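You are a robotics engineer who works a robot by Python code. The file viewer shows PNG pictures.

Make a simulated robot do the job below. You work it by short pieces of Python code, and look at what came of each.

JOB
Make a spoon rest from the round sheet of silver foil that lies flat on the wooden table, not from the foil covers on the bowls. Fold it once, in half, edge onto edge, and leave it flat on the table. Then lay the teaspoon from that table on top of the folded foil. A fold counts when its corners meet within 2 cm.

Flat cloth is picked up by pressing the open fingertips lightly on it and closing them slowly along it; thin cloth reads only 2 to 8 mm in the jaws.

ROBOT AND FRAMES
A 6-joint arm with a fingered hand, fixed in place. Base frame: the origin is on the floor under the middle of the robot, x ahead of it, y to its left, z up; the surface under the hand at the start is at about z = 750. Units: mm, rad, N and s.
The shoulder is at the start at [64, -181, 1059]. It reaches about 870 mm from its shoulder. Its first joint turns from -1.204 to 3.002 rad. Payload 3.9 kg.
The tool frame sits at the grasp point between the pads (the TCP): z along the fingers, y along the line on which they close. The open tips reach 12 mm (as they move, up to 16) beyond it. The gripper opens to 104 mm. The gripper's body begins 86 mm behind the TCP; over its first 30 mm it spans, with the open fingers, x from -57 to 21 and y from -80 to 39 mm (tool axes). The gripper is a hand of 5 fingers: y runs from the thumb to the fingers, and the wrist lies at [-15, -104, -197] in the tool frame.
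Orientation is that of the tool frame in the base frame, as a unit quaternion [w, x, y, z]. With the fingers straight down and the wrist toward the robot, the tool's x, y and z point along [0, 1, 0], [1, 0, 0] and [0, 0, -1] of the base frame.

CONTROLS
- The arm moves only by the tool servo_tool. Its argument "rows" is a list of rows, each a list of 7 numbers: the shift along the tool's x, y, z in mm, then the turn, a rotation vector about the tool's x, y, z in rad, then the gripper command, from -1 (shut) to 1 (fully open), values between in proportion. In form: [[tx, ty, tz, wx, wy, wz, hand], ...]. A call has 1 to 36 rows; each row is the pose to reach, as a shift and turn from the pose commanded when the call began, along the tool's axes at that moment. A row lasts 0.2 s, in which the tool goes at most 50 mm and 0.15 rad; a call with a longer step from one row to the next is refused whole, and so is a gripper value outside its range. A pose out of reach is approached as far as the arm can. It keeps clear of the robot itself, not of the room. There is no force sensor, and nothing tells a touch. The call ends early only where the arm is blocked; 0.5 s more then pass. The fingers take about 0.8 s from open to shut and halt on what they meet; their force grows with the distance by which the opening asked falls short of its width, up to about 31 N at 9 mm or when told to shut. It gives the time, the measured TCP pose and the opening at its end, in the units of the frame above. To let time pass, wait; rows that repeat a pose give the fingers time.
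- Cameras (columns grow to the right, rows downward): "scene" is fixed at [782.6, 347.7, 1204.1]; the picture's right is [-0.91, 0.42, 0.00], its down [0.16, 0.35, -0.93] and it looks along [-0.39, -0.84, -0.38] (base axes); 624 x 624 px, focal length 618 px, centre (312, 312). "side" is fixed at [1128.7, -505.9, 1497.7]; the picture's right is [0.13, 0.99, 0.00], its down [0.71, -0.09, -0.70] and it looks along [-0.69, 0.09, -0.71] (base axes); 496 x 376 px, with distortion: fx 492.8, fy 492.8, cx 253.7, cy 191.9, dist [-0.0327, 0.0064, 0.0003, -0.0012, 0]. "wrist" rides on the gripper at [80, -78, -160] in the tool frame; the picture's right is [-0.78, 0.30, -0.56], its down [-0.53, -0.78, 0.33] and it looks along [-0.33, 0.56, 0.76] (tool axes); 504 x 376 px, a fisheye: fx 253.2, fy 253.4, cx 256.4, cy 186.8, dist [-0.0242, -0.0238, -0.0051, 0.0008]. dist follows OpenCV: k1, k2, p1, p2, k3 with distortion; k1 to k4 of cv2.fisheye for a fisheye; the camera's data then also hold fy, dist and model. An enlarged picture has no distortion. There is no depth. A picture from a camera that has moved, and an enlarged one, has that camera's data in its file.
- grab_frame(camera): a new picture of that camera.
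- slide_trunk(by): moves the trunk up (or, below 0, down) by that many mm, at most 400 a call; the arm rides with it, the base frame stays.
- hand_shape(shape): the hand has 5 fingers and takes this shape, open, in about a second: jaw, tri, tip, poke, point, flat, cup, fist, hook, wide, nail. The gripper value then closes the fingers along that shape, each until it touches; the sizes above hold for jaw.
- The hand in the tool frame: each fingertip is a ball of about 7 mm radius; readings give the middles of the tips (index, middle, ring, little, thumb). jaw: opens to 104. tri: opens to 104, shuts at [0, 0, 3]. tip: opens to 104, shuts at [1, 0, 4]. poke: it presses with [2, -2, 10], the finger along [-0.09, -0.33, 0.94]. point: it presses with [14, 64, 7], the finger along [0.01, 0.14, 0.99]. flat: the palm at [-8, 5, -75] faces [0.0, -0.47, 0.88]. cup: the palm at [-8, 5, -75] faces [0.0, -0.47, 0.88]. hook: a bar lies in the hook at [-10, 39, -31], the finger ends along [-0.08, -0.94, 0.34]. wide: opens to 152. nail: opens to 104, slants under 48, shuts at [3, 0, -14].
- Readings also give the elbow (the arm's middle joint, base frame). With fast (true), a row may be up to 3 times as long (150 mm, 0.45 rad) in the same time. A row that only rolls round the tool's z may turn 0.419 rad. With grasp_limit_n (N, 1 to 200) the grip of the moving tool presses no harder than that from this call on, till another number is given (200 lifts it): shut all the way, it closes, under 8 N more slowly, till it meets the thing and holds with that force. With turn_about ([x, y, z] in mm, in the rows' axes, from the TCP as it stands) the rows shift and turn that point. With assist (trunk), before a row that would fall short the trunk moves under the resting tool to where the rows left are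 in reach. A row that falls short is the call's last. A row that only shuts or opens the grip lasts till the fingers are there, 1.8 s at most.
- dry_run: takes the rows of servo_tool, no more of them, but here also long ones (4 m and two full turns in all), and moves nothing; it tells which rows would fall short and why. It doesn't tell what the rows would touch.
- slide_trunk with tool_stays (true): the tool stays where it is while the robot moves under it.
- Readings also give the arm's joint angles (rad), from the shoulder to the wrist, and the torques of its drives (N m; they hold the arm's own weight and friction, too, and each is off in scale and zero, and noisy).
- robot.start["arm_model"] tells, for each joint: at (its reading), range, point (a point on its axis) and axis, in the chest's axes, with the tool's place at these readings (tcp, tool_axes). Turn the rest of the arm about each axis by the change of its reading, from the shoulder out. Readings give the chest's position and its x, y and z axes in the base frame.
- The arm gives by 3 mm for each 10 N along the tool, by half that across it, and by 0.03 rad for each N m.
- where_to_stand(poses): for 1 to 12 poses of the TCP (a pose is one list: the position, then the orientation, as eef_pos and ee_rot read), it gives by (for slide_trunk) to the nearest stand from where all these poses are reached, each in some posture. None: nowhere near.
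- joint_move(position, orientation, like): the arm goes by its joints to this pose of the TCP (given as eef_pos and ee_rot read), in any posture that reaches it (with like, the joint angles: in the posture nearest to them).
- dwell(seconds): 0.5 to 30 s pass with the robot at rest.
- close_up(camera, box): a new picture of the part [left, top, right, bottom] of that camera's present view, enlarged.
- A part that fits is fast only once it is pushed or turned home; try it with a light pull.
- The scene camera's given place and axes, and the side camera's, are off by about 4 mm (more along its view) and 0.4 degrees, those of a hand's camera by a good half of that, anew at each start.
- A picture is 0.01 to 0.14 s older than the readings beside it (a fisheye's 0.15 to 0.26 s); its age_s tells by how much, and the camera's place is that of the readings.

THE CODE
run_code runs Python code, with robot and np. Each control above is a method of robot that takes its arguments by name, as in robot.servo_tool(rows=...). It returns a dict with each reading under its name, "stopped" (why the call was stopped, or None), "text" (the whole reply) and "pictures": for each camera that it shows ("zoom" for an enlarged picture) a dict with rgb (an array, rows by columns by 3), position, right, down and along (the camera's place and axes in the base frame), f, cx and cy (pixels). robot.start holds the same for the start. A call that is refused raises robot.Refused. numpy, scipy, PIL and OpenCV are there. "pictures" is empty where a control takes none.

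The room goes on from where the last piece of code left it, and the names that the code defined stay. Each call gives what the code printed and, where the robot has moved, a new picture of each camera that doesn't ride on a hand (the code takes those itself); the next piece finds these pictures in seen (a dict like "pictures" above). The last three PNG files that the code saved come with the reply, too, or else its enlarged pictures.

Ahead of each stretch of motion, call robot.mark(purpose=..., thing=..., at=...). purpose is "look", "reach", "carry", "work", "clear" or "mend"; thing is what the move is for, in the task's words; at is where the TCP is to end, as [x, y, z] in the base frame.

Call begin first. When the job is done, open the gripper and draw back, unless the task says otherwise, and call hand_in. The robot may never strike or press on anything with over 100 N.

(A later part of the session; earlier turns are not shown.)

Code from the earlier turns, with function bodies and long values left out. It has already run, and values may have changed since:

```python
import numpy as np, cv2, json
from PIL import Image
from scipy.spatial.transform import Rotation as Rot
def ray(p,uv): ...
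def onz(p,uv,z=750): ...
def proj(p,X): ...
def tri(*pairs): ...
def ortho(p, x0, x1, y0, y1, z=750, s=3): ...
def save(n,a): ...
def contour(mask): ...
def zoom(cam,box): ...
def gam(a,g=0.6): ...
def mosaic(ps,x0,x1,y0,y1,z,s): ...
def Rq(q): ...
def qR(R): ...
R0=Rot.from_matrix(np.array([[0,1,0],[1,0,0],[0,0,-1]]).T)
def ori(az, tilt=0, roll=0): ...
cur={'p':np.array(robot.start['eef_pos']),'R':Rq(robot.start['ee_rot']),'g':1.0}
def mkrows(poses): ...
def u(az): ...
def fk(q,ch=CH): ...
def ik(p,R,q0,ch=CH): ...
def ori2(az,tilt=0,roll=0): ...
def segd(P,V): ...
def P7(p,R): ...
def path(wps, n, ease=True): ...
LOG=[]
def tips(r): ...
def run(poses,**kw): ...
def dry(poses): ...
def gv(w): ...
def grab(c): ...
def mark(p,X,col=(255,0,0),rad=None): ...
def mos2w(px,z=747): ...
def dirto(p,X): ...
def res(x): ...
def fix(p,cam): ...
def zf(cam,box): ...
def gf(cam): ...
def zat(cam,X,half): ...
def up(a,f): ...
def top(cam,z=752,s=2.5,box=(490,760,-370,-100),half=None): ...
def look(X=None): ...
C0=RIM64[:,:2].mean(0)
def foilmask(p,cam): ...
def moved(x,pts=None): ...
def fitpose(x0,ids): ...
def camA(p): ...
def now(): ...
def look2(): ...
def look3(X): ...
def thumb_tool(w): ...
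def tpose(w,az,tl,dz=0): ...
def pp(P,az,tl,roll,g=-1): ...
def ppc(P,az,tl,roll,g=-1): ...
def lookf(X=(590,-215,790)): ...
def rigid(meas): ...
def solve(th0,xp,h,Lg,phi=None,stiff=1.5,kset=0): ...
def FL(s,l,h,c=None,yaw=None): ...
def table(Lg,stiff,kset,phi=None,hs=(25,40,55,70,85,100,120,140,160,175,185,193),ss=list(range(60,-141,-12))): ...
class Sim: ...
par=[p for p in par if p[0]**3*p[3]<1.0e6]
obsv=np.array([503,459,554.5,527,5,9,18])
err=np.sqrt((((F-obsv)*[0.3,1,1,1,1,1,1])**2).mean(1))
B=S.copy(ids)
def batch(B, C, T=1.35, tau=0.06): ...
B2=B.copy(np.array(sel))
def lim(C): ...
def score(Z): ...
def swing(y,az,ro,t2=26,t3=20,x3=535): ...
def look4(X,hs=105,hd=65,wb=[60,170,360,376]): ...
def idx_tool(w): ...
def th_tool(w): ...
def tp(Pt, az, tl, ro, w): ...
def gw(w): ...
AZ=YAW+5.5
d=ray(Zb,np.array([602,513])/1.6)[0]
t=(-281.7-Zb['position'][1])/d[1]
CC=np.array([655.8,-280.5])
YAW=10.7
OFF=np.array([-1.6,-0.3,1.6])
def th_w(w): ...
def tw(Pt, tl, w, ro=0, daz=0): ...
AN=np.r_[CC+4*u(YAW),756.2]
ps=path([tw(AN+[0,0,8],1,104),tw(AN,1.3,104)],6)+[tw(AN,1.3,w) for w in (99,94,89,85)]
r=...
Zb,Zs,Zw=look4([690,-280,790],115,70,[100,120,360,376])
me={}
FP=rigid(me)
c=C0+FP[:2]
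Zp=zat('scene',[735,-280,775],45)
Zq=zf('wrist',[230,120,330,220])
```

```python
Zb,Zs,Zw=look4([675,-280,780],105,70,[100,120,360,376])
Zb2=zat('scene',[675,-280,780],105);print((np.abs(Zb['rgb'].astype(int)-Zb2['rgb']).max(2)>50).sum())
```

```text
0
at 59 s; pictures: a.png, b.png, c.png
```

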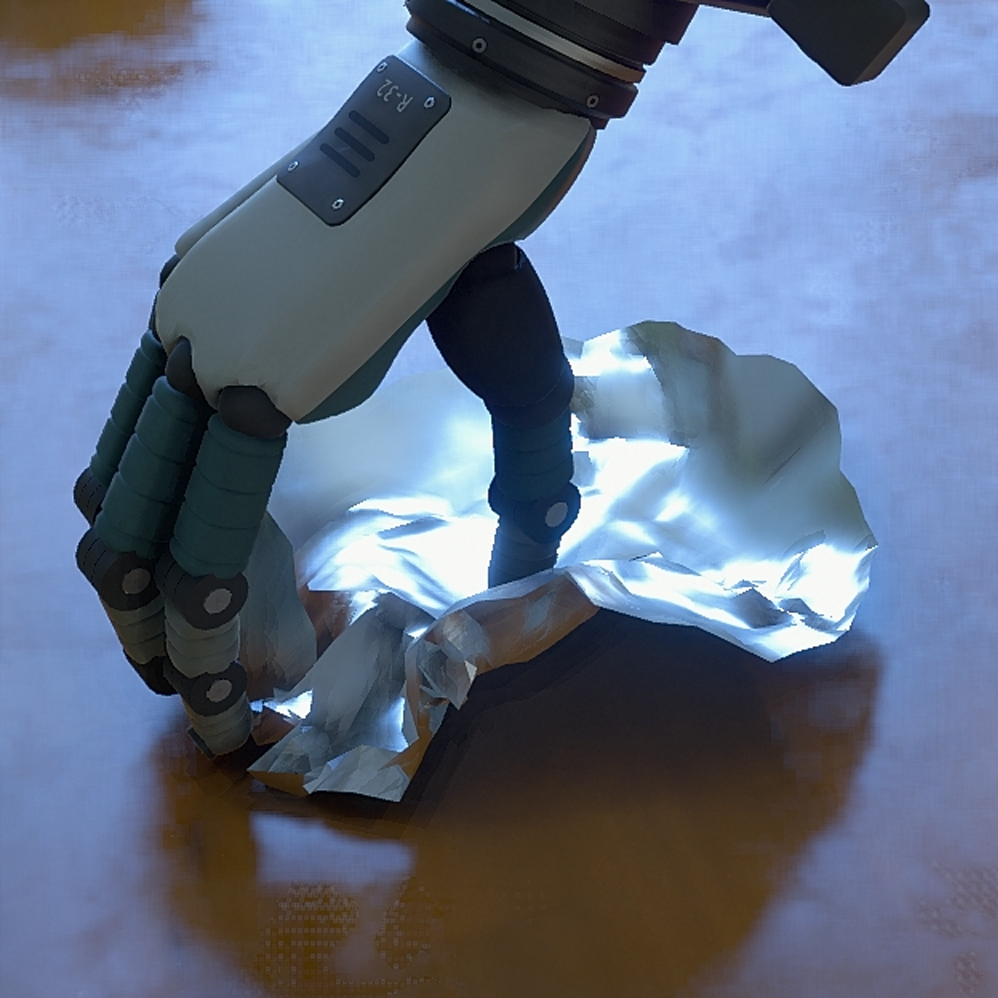

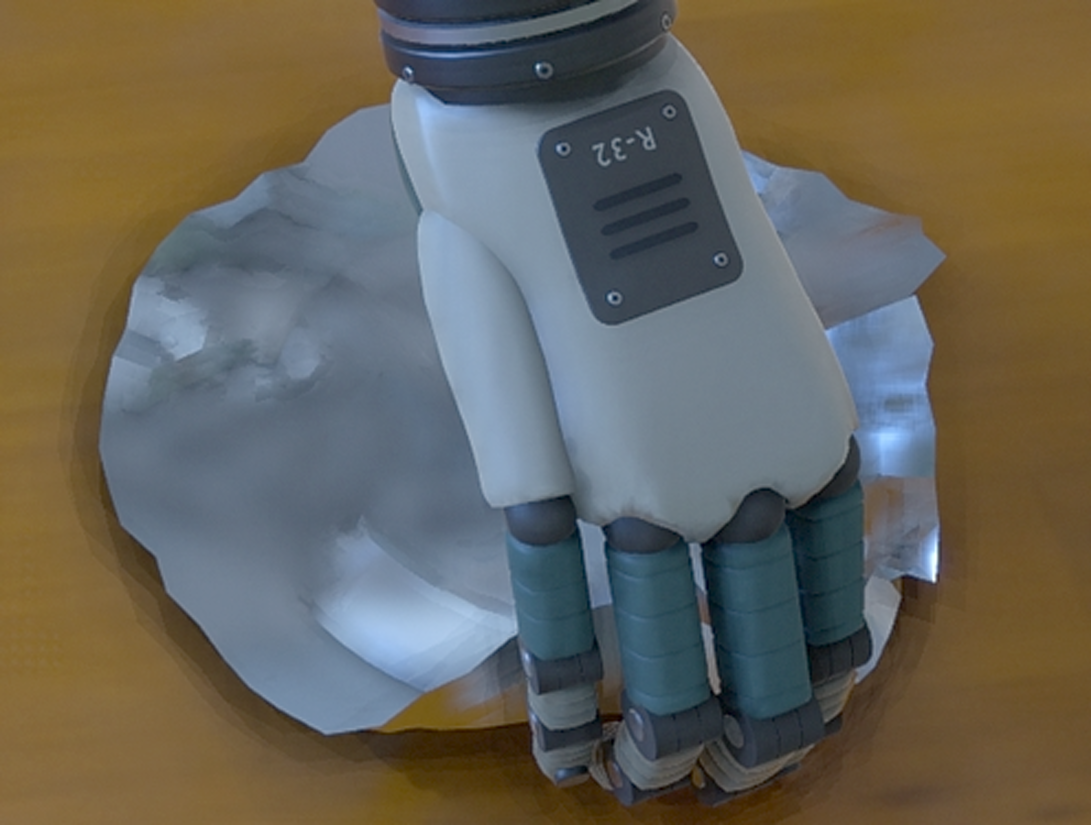

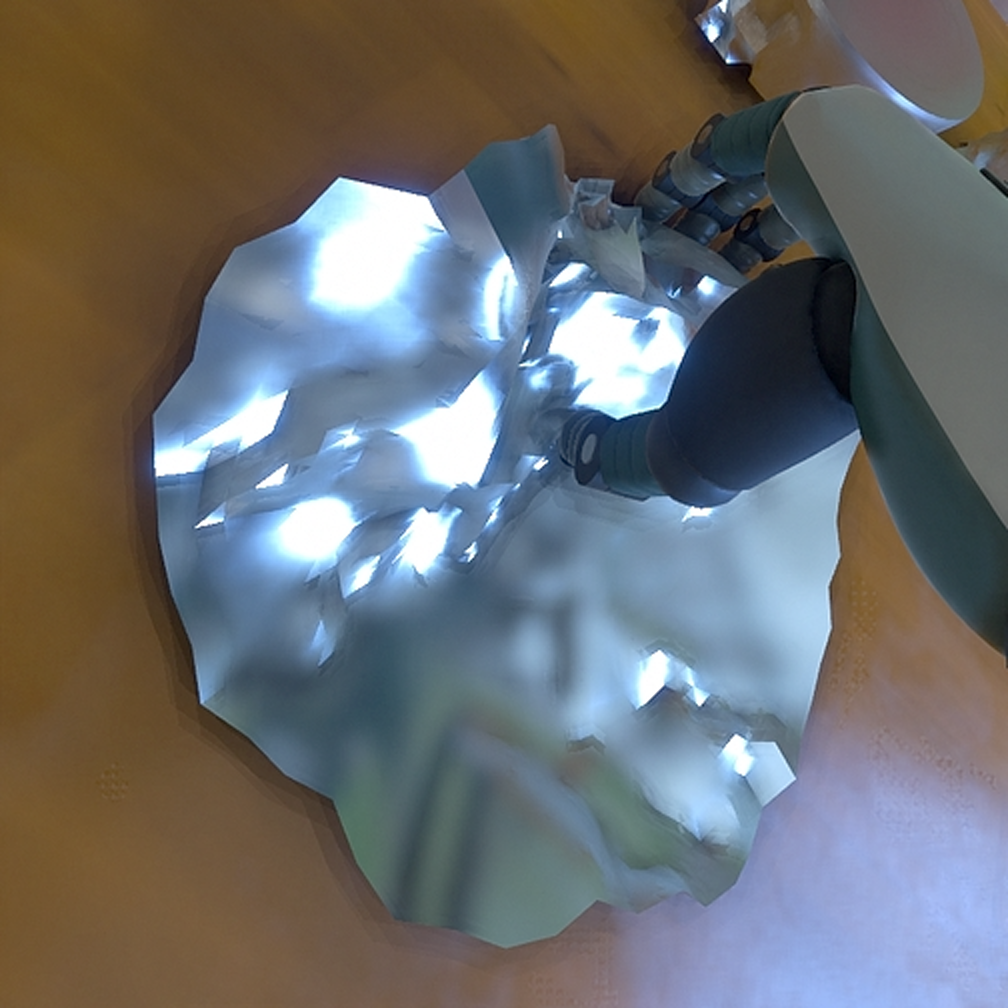

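```python
robot.mark(purpose='mend',thing='smooth the dents out of the foil',at=[670,-290,815])
p0=cur['p'].copy();R_=cur['R']
ps=[(p0+[0,0,1],R_,gw(92)),(p0+[-1,0,4],R_,gw(100)),(p0+[-1,0,10],R_,gw(106))]
sv=dict(cur);cur['p']=ps[-1][0];cur['g']=gw(106)
ps+=path([(p0+[-2,0,34],R_,gw(106)),(p0+[-12,-6,56],ori(28,0,0),gw(90)),([668,-295,822],ori(48,0,0),gw(50))],11)
cur.update(sv)
if dry(ps): r=run(ps,grasp_limit_n=1)
Zb,Zs,Zw=look4([675,-280,780],105,70,[100,120,360,376])
```

```text
every row is in reach
stopped None t 62.6 pos [667.1, -296.1, 823.2] err [-0.9 -1.1  1.2] roterr [-0.04 -0.11  0.2 ] w 53.4
 tips [[5.7, 32.5, 4.7], [-11.0, 33.8, 3.6], [-27.1, 33.3, -0.8], [-43.0, 35.0, -12.4], [-0.2, -35.1, 3.5]]
 tips base [[684.7, -268.2, 818.5], [698.0, -278.5, 819.6], [709.5, -289.6, 824.1], [643.7, -322.2, 819.7]]
 tq [17.33, 4.21, 0.33, 6.59, -0.27, 0.57, -0.16] chest [28.7, -3.1, 1065.3]
at 63 s; pictures: scene, side, a.png, b.png, c.png
```

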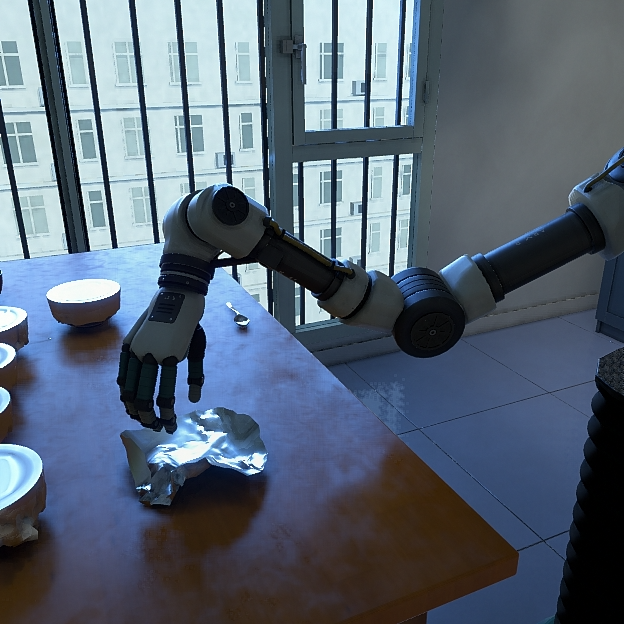

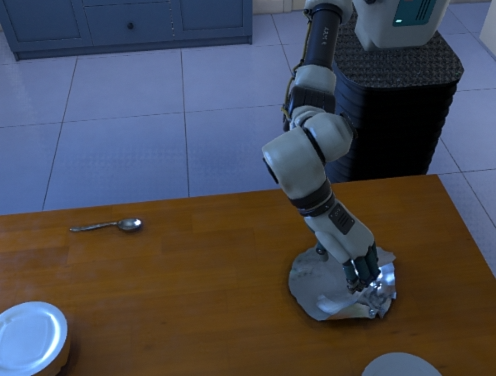

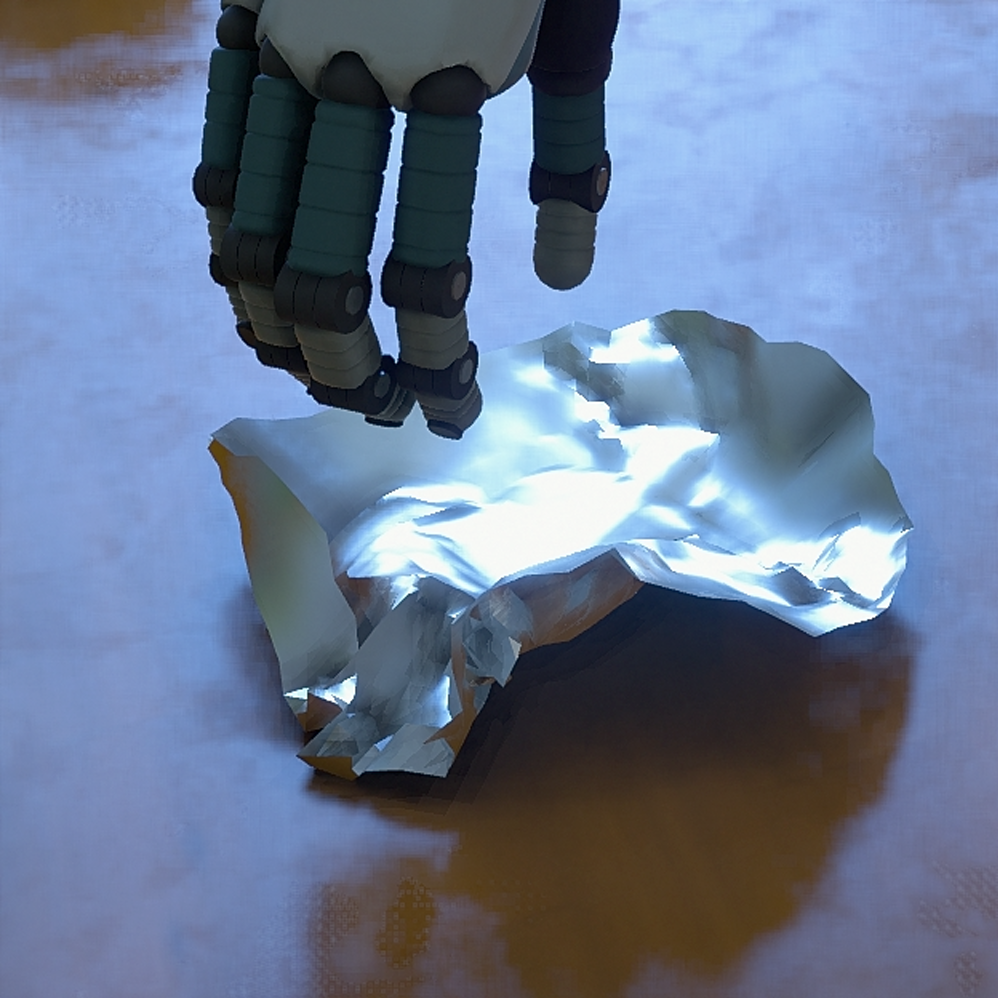

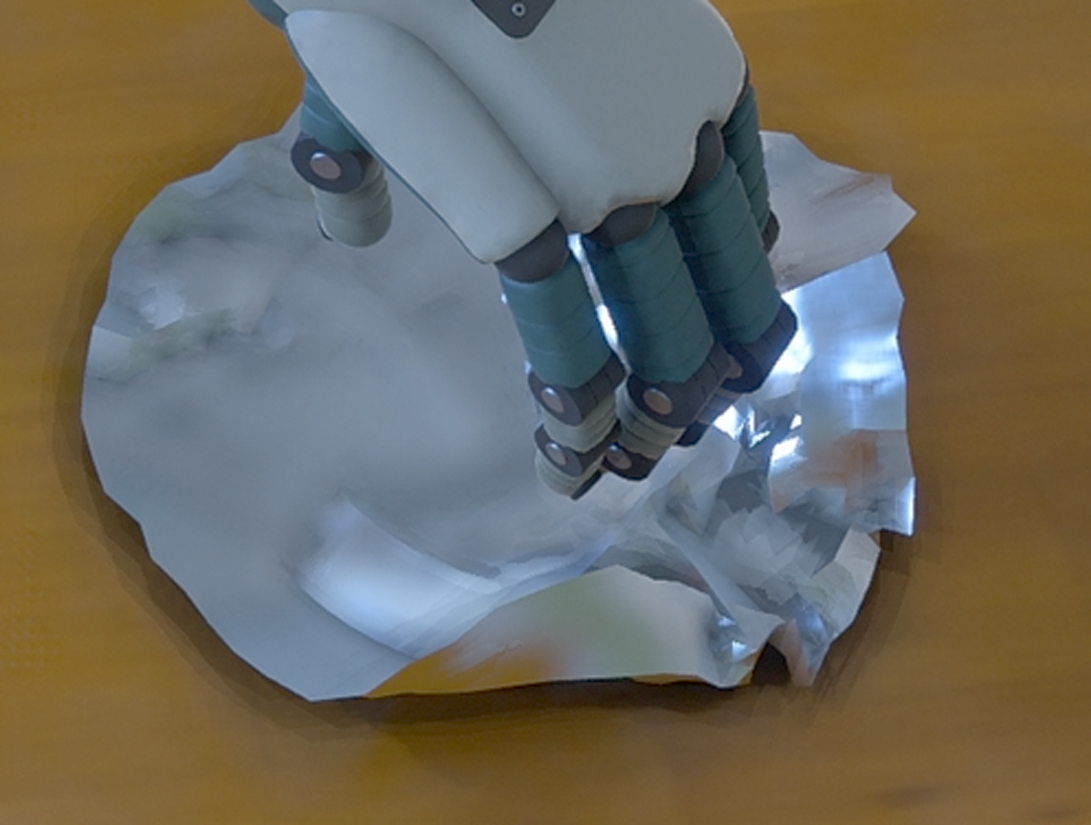

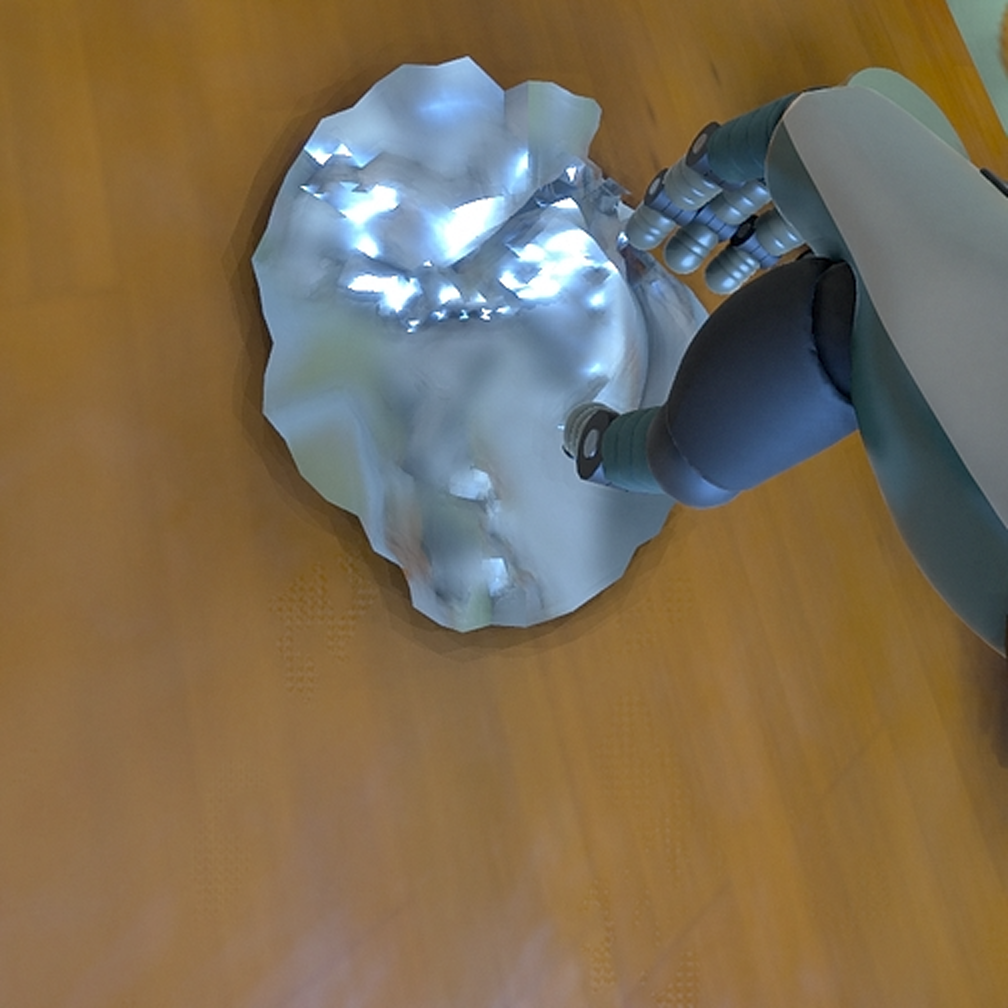

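```python
import inspect
print(cur, OFF)
Zb,Zs,Zw=look4(np.array([662,-278,760.]))
```

```text
{'p': array([ 668., -295.,  822.]), 'R': Rotation.from_matrix(array([[-0.74,  0.67,  0.  ],
                            [ 0.67,  0.74,  0.  ],
                            [ 0.  ,  0.  , -1.  ]])), 'g': -0.3421052631578947} [-1.6 -0.3  1.6]
at 63 s; pictures: a.png, b.png, c.png
```

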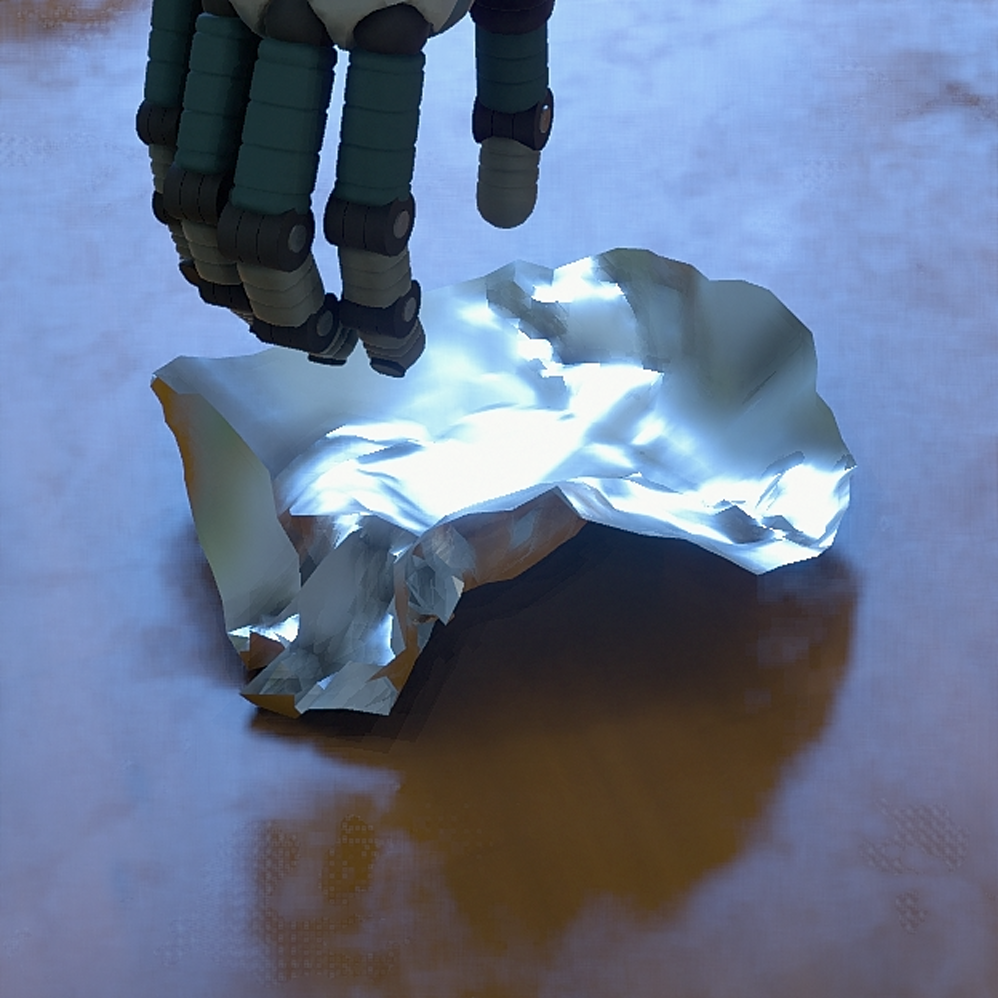

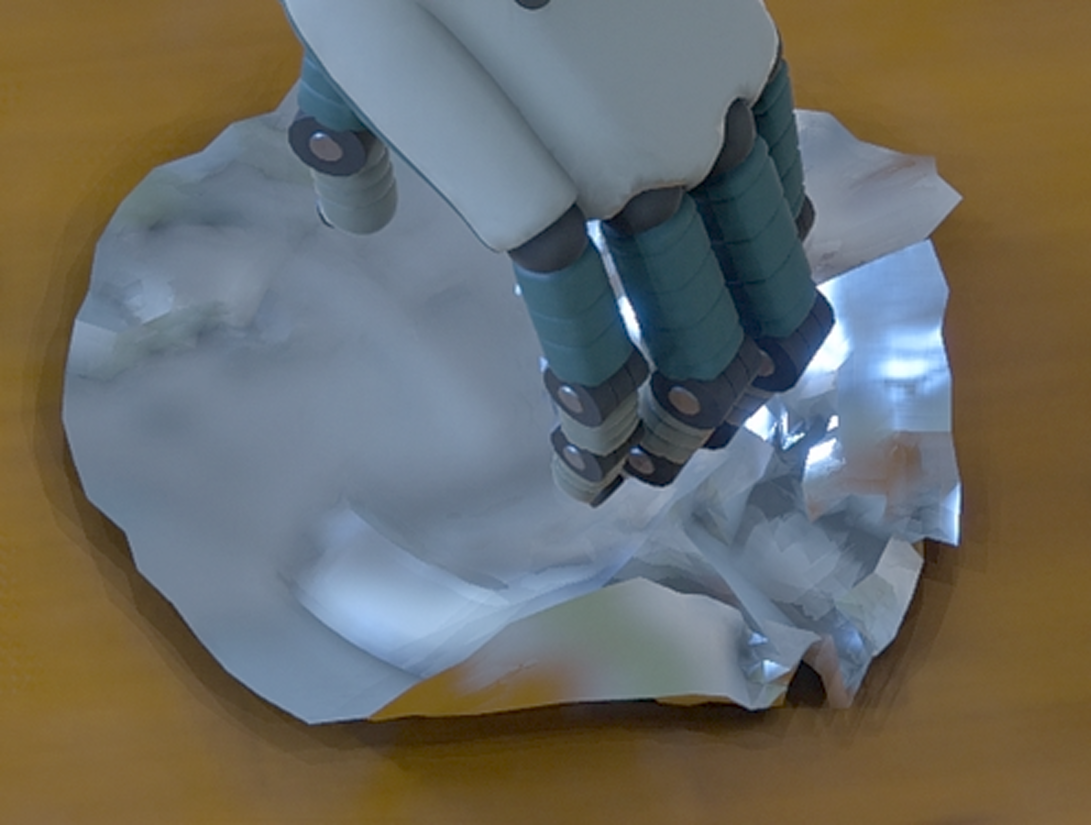

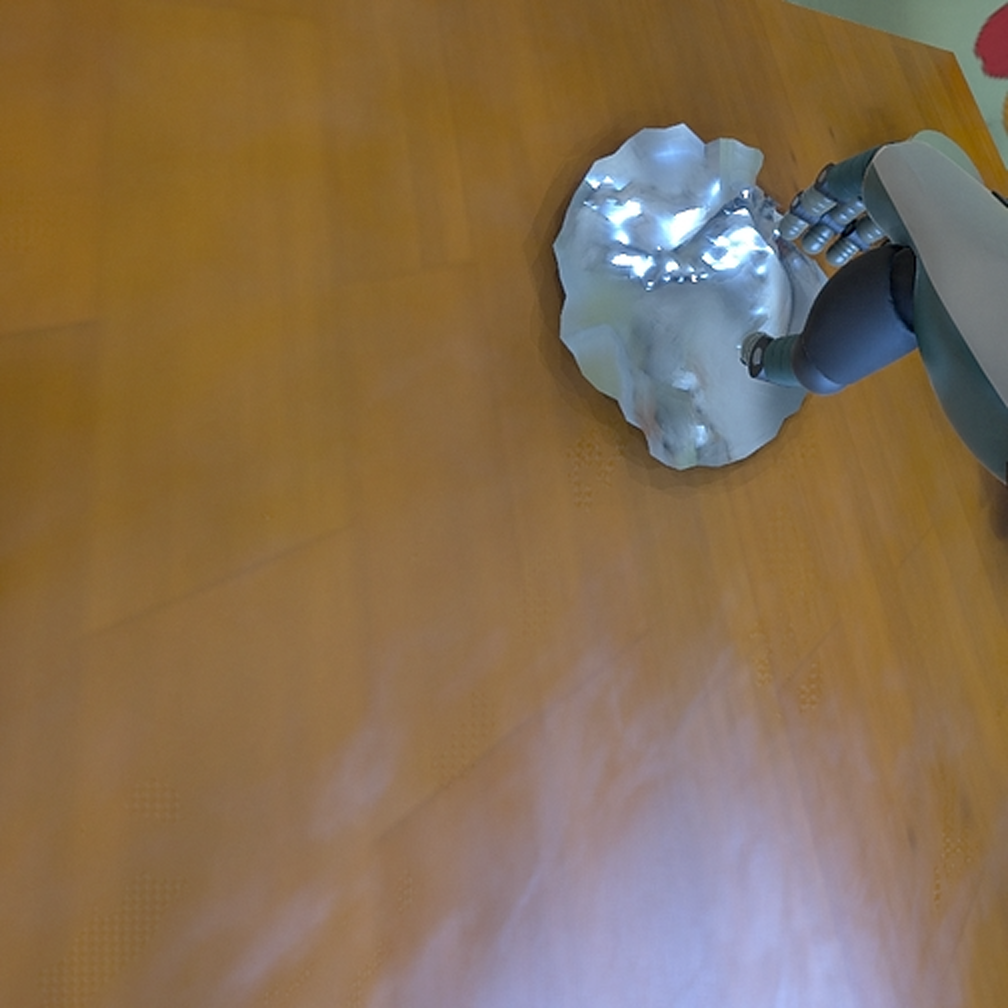

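```python
import time
S=gf('scene');D=gf('side');W=gf('wrist')
save('a.png',up(S['rgb'],1.6));save('b.png',up(D['rgb'],2));save('c.png',up(W['rgb'],2))
for i,(c,r) in enumerate(LOG):
    print(i,r['clock'],np.round(c['p'],0),np.round(c['g'],2),r['grip_width'],np.round(np.degrees((c['R']*R0.inv()).as_euler('ZYX')),1))
print(robot.start['text'][:3000])
```

```text
0 3.9 [ 703. -237.  782.] -0.42 30.6 [0. 0. 0.]
1 5.3 [ 707. -237.  760.] -0.42 30.6 [0. 0. 0.]
2 7.6 [ 701. -237.  759.] -0.65 15.5 [0. 0. 0.]
3 9.1 [ 698. -236.  759.] -0.52 23.7 [-2. -4. -0.]
4 10.9 [ 691. -236.  757.] -0.79 11.7 [-2.  -1.3 -0. ]
5 12.5 [ 686. -236.  757.] -1.0 0.0 [-2.  -4.5 -0. ]
6 13.9 [ 699. -218.  778.] -0.42 29.9 [ 0.  0. -0.]
7 17.3 [ 699. -218.  772.] -0.5 25.9 [ 0.  0. -0.]
8 19.0 [ 697. -218.  743.] -0.5 25.7 [ 0. -1.  0.]
9 20.4 [ 691. -219.  742.] -0.7 5.2 [-3. -1.  0.]
10 22.7 [ 684. -217.  770.] -1.0 0.1 [-3. -2. -0.]
11 25.0 [ 609. -200.  820.] -1.0 0.1 [ -3. -10.   7.]
12 27.4 [ 710. -197.  815.] -1.0 0.1 [  6. -10.   2.]
13 29.8 [ 657. -184.  837.] -1.0 0.1 [ -0. -33.   8.]
14 31.1 [ 542. -186.  770.] -1 0.1 [ 11. -20.  15.]
15 35.0 [ 711. -274.  784.] -1.0 0.1 [ 12. -12.  -0.]
16 37.6 [ 702. -276.  822.] -0.31 35.1 [21. -8. -0.]
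17 39.6 [ 670. -294.  831.] 1.0 99.4 [27.  0.  0.]
18 44.4 [ 646. -320.  759.] -0.81 10.6 [72. -3.  1.]
19 48.5 [ 660. -276.  758.] 1.0 96.5 [72.  -1.1  1. ]
20 51.6 [ 682. -273.  802.] 1.0 94.5 [13.  0.  0.]
21 54.7 [ 717. -266.  779.] 0.37 95.1 [15.  0.  0.]
22 58.2 [ 709. -267.  758.] 0.12 88.1 [15.  -1.3 -0.1]
23 62.6 [ 668. -295.  822.] -0.34 53.4 [48.  0.  0.]
clock: 0.0
eef_pos: [515.0, -498.8, 938.9]
ee_rot: [0.0, 0.707, 0.707, -0.001]
grip_width: 103.3
shape: jaw
fingertips: [[5.6, 58.1, 3.5], [-11.0, 59.4, 3.7], [-28.0, 58.8, 0.3], [-42.2, 57.4, -19.3], [0.0, -59.3, 1.8]]
joint angles: [0.634, 1.306, 0.0, 1.841, 1.255, -1.429, 0.262]
joint torques: [7.6, 15.15, 0.37, 2.29, -0.98, 0.73, -0.19]
elbow: [127.5, -500.1, 995.8]
trunk travel left (down, up): [-175.0, 282.0]
chest position: [26.8, -4.6, 1066.1]
chest axes: [[0.9781, 0.0009, -0.2081], [0.0, 1.0, 0.0042], [0.2081, -0.0041, 0.9781]]
at 63 s; pictures: a.png, b.png, c.png
```

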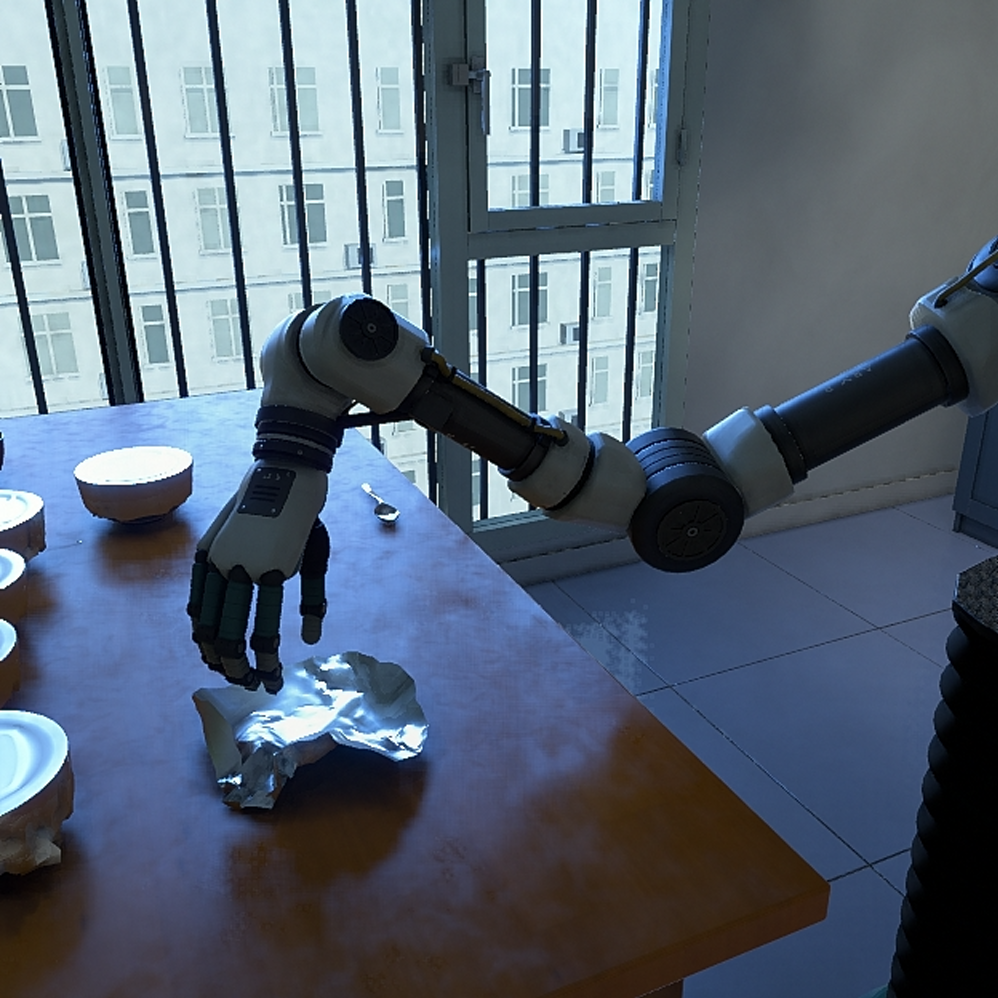

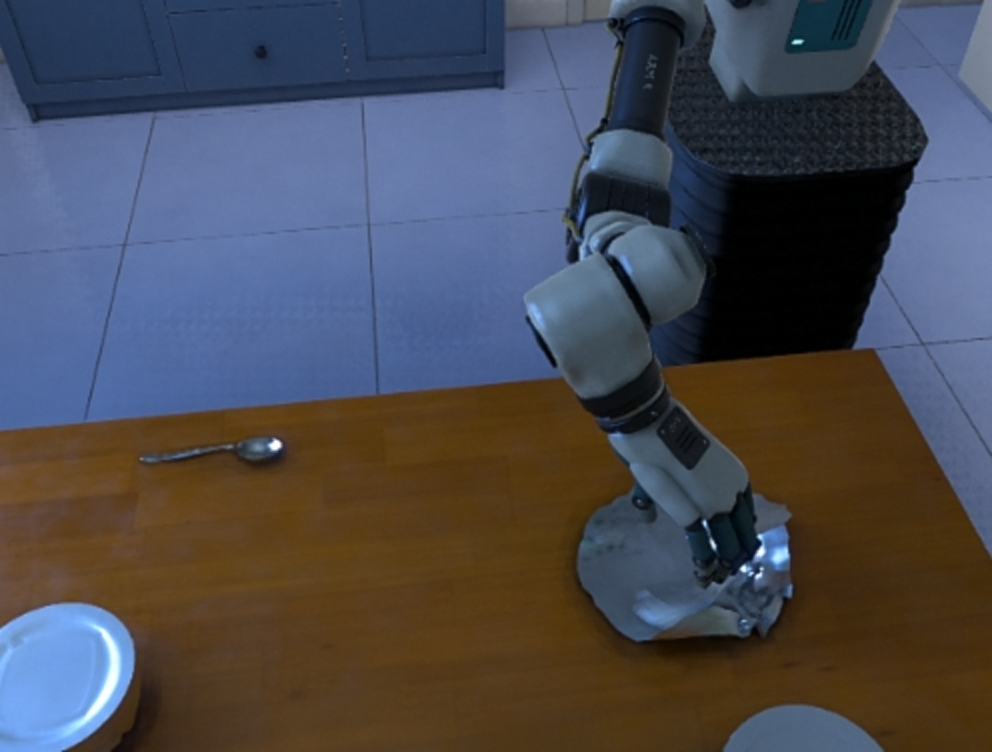

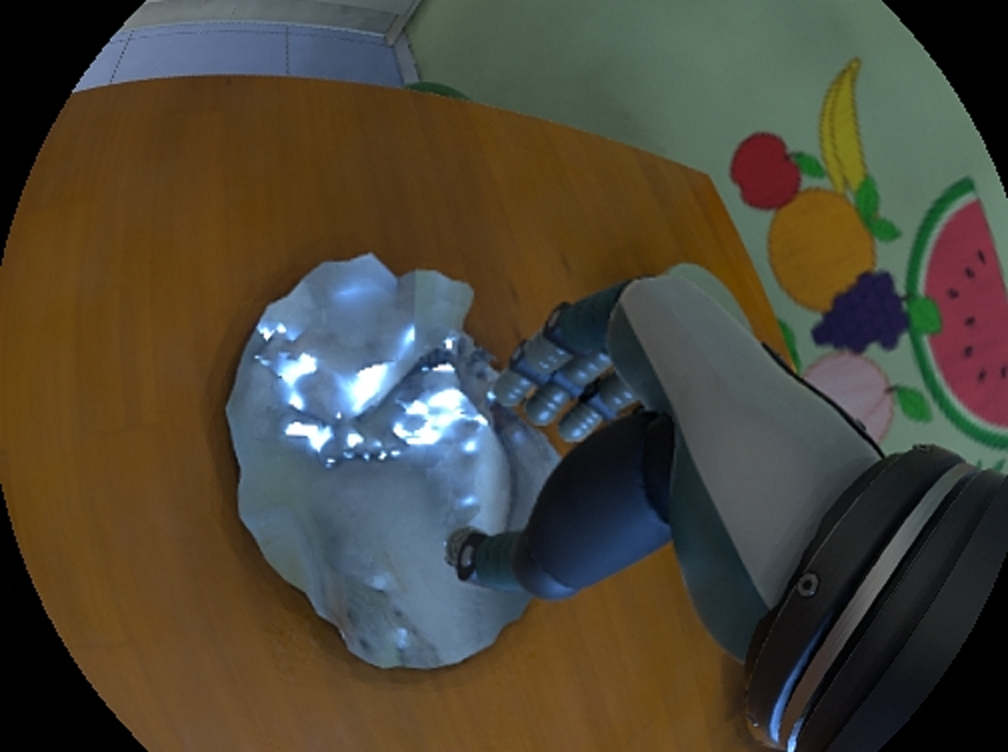

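```python
for i,(c,r) in enumerate(LOG[17:],17):
    print(i,np.round(c['g'],3),r['grip_width'],r['fingertips'],r['shape'] if 'shape' in r else '')
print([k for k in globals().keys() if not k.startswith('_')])
Zb=zat('scene',np.array([662,-278,760.]),105);Zs=zat('side',np.array([662,-278,760.]),65);Zw=zf('wrist',[90,110,310,350])
save('c.png',up(gam(Zw['rgb'],0.8),2))
s=lambda a,b:np.array([a,b])/2.2
b=lambda a,c:np.array([a,c])/1.6
print('root',onz(Zs,np.array([s(310,722),s(370,718),s(520,712),s(660,703),s(760,708)]),751))
print('right rim',onz(Zs,np.array([s(310,722),s(220,665),s(135,570),s(125,530),s(85,495),s(63,415),s(75,320),s(97,245),s(160,167)]),751))
print(tri((Zb,b(155,378)),(Zs,s(420,682))),tri((Zb,b(180,357)),(Zs,s(310,722))),tri((Zb,b(299,590)),(Zs,s(640,578))),tri((Zb,b(272,480)),(Zs,s(640,578))))
print(tri((Zb,b(760,573)),(Zs,s(962,198))),tri((Zb,b(390,714)),(Zs,s(958,545))),tri((Zb,b(557,487)),(Zs,s(932,240))))
```

```text
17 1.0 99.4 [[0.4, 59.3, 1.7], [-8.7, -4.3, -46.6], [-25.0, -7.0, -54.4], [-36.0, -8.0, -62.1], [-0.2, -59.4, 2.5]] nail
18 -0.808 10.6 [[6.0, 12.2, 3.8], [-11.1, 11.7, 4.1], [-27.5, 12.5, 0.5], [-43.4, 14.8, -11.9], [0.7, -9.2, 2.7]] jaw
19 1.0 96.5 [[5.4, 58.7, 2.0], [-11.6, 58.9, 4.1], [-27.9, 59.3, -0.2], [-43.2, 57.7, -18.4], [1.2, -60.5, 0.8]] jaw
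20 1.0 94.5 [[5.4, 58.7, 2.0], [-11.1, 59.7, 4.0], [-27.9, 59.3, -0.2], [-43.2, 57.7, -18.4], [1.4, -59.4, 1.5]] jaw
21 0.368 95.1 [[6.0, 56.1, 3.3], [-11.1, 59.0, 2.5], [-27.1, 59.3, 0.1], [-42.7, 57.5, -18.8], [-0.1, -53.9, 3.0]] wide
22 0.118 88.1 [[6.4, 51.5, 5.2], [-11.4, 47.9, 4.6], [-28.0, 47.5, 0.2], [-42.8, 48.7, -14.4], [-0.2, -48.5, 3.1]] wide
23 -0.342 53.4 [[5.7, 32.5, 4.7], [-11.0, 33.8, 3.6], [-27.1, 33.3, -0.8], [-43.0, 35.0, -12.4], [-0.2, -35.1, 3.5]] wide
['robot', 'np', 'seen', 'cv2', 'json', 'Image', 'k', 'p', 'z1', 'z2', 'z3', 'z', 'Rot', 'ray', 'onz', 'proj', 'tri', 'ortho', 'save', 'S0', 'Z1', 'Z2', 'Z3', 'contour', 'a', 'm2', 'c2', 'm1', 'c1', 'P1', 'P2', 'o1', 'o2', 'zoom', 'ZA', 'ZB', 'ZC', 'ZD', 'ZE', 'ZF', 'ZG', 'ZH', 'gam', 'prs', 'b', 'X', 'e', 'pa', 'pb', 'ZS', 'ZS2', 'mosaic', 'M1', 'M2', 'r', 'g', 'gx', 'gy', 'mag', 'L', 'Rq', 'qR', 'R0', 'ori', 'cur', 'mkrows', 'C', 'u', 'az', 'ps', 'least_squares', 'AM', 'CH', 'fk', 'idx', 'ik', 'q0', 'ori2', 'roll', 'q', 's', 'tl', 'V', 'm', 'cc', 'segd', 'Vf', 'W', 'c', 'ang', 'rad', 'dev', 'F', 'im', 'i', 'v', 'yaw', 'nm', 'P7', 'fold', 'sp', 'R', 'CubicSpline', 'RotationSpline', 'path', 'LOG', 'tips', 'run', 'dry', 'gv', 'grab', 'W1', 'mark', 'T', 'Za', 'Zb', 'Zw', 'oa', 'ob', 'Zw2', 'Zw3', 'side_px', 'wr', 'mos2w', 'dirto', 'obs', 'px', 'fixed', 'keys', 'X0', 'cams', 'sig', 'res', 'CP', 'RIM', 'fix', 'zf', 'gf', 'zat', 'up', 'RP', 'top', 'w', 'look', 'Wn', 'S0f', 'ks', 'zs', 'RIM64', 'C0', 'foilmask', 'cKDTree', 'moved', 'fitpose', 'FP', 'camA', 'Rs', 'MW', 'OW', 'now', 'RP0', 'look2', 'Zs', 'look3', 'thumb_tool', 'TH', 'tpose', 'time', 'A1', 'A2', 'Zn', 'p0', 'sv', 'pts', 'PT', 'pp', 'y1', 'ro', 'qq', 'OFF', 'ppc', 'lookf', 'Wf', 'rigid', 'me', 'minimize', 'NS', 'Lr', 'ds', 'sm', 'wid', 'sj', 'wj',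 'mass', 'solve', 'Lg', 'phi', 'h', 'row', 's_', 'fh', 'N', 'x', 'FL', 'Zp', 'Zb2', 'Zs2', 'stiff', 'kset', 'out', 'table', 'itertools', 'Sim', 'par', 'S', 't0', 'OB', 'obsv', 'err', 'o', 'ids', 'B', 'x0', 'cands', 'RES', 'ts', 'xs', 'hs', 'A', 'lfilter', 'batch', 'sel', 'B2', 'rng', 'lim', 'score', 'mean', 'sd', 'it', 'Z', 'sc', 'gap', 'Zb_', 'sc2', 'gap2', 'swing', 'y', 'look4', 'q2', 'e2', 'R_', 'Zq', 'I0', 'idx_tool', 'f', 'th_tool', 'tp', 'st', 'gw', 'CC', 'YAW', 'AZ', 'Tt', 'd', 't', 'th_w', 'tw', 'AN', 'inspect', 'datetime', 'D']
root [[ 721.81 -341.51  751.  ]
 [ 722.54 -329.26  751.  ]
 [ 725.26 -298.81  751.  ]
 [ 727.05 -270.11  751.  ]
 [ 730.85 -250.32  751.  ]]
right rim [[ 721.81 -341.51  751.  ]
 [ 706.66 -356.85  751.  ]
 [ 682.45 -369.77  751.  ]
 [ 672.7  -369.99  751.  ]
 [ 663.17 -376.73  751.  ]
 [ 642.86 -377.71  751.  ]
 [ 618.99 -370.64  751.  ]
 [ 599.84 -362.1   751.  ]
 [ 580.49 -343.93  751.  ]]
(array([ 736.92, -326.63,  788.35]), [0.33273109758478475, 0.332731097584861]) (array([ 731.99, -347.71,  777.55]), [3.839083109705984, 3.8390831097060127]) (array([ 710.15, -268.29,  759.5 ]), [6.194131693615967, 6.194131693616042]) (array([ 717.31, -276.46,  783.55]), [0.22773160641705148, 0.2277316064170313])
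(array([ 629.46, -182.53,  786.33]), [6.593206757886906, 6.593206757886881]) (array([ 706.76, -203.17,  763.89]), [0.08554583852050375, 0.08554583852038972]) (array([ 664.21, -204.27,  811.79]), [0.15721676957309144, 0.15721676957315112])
at 63 s; pictures: c.png
```

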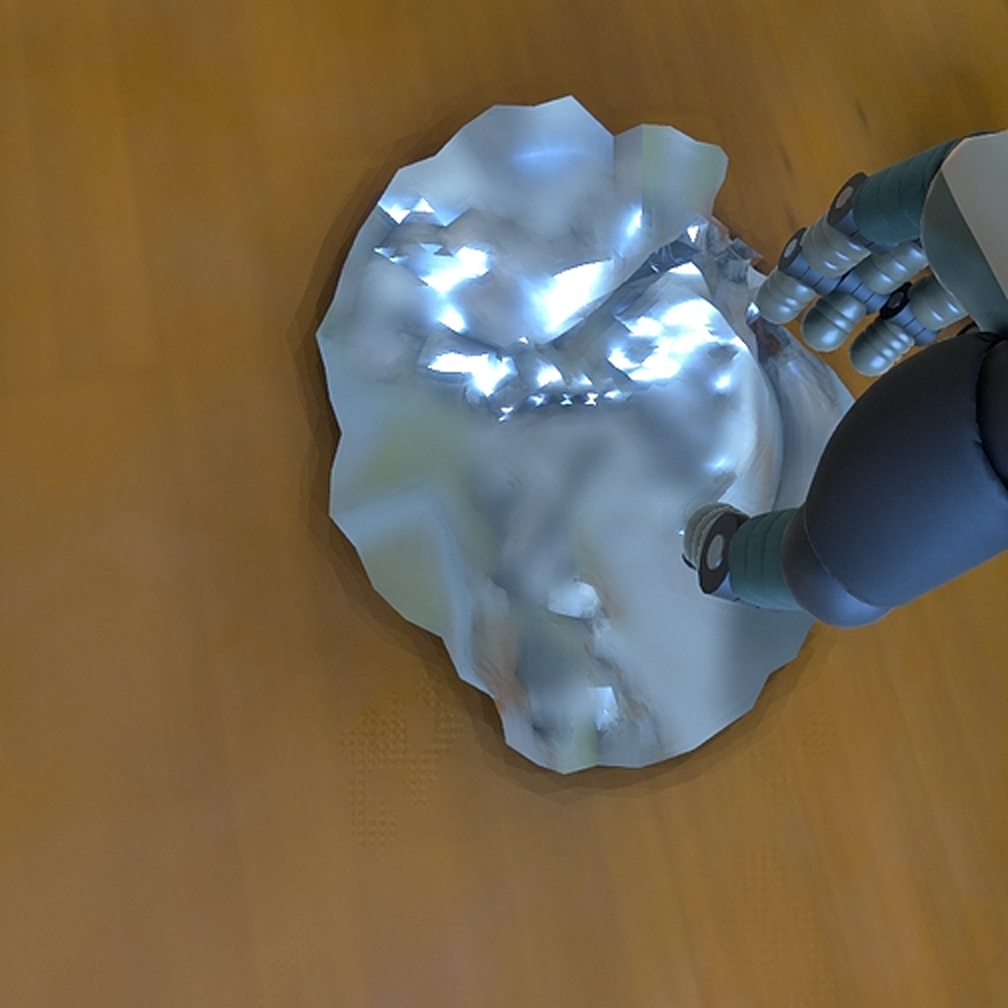

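```python
import types
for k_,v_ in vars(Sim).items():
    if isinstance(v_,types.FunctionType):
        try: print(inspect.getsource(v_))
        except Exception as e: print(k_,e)
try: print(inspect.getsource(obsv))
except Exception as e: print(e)
print(B.par if hasattr(B,'par') else None)
print(B2.par if hasattr(B2,'par') else None)
print(np.array(err).shape)
try:
    o_=np.argsort(err)[:20]
    for i in o_: print(par[i],np.round(err[i],1))
except Exception as e: print(e)
```

```text
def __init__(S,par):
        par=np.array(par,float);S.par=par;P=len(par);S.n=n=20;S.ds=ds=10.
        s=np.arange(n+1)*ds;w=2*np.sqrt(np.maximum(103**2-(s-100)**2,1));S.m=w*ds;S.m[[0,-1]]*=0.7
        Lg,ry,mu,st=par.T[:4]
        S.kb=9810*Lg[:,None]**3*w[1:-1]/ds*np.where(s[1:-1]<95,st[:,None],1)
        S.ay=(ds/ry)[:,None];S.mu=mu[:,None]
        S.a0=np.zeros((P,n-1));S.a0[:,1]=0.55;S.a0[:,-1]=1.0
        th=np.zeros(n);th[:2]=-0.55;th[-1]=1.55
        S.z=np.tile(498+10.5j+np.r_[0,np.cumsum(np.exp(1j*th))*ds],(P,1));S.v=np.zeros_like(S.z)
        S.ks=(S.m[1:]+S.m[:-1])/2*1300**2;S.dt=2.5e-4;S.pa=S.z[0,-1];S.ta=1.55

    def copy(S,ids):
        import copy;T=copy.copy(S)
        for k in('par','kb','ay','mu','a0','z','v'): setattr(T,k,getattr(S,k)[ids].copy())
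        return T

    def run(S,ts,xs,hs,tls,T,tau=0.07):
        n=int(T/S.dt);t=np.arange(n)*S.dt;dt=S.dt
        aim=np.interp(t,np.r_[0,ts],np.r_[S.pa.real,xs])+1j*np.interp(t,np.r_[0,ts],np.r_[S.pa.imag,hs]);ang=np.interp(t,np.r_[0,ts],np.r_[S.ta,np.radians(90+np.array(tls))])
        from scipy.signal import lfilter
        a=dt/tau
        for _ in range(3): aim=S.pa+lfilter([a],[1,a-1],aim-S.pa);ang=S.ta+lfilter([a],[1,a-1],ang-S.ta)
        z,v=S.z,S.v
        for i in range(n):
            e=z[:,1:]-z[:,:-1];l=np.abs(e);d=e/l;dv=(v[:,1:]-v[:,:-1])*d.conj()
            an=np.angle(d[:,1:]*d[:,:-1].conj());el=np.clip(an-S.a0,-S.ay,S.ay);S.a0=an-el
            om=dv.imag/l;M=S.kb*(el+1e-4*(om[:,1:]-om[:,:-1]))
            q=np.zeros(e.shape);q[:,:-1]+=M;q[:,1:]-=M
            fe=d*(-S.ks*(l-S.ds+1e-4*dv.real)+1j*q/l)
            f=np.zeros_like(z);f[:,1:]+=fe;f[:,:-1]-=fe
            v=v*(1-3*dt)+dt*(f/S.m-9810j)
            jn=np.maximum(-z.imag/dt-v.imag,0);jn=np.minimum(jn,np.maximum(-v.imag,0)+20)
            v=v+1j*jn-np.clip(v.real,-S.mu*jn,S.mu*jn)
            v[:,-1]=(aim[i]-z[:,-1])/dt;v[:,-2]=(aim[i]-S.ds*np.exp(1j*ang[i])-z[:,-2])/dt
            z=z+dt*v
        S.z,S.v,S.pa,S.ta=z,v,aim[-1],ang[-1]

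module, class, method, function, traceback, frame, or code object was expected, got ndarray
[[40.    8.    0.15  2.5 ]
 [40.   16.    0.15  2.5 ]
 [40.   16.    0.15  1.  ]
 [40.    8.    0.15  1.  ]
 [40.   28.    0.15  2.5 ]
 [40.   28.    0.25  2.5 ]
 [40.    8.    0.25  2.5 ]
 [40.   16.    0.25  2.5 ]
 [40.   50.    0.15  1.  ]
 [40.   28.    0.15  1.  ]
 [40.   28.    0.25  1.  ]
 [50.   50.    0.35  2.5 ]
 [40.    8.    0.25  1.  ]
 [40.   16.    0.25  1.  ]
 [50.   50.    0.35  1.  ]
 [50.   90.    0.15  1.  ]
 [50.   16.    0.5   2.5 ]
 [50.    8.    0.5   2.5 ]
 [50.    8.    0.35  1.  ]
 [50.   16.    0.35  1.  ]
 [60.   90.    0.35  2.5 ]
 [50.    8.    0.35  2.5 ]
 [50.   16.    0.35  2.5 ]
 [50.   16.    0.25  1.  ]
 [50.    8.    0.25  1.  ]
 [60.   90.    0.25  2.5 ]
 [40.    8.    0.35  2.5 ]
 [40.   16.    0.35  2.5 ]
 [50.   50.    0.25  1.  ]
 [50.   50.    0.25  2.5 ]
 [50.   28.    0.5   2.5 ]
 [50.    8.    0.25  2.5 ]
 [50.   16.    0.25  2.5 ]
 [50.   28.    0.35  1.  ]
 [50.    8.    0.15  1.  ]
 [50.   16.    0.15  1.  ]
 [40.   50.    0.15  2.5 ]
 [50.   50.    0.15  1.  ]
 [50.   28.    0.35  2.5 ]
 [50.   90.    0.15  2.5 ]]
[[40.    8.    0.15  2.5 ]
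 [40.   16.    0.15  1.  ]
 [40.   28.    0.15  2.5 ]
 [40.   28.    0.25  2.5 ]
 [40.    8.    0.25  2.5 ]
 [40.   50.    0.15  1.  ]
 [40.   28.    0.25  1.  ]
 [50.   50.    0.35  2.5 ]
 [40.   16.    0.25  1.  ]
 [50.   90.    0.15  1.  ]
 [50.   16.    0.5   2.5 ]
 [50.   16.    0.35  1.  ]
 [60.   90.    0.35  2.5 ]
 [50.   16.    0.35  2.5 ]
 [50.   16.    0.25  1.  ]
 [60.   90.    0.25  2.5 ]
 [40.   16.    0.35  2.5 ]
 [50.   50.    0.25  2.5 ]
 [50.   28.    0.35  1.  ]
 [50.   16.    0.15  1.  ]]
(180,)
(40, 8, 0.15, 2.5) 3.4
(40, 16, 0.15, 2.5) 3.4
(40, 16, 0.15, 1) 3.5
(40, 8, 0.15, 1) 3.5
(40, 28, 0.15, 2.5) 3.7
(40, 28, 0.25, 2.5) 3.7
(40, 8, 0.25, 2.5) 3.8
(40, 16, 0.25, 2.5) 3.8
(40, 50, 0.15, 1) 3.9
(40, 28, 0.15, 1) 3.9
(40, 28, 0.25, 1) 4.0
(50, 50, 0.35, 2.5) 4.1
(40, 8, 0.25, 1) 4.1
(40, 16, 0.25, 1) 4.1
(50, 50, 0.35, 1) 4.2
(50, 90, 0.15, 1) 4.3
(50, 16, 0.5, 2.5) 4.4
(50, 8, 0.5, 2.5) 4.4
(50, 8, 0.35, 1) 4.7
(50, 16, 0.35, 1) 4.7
at 63 s; pictures: none, as the robot has not moved
```

```python
from PIL import ImageDraw
PAR=[(40,8,.15,1),(40,16,.15,1),(40,28,.15,2.5),(40,28,.25,1),(40,16,.25,1),(50,50,.35,1),(50,16,.35,1),(50,50,.25,1),(50,16,.15,1),(60,90,.25,1),(50,16,.5,1),(50,28,.25,1)]
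def fresh(par_,lip=0.7):
    S=Sim(par_);n=S.n;S.a0[:]=0;S.a0[:,-2]=lip;th=np.zeros(n);th[-2:]=lip
    S.z=np.tile(500+0j+np.r_[0,np.cumsum(np.exp(1j*th))*10],(len(par_),1));S.v*=0;S.pa=S.z[0,-1];S.ta=lip;return S
def drawtr(TR,name):
    im=Image.new('RGB',(4*380,3*260),'white');d=ImageDraw.Draw(im)
    for j in range(len(PAR)):
        ox=(j%4)*380;oy=(j//4)*260+245
        d.line([ox,oy,ox+370,oy],fill='gray');d.text((ox+5,oy-240),str(PAR[j]),fill='black')
        for k,Z_ in enumerate(TR):
            c=(int(255*k/(len(TR)-1)),0,int(255-255*k/(len(TR)-1)))
            d.line([(ox+(q.real-370),oy-q.imag) for q in Z_[j]],fill=c,width=2 if k==len(TR)-1 else 1)
    im.save(name)
def trial(wps,name):
    S=fresh(PAR);TR=[S.z.copy()]
    for x,h,tl,T in wps:
        S.run([T],[x],[h],[tl],T+0.05);TR.append(S.z.copy())
    drawtr(TR,name);return S
t0=time.time()
S_=trial([(685,60,-25,.8),(660,110,-10,.8),(640,160,10,.8),(630,200,25,.8),(590,180,35,.8),(540,160,40,1),(530,120,45,.8),(525,80,50,.8),(520,40,50,.8)],'a.png')
print(time.time()-t0)
```

```text
10.866596698760986
at 63 s; pictures: a.png
```

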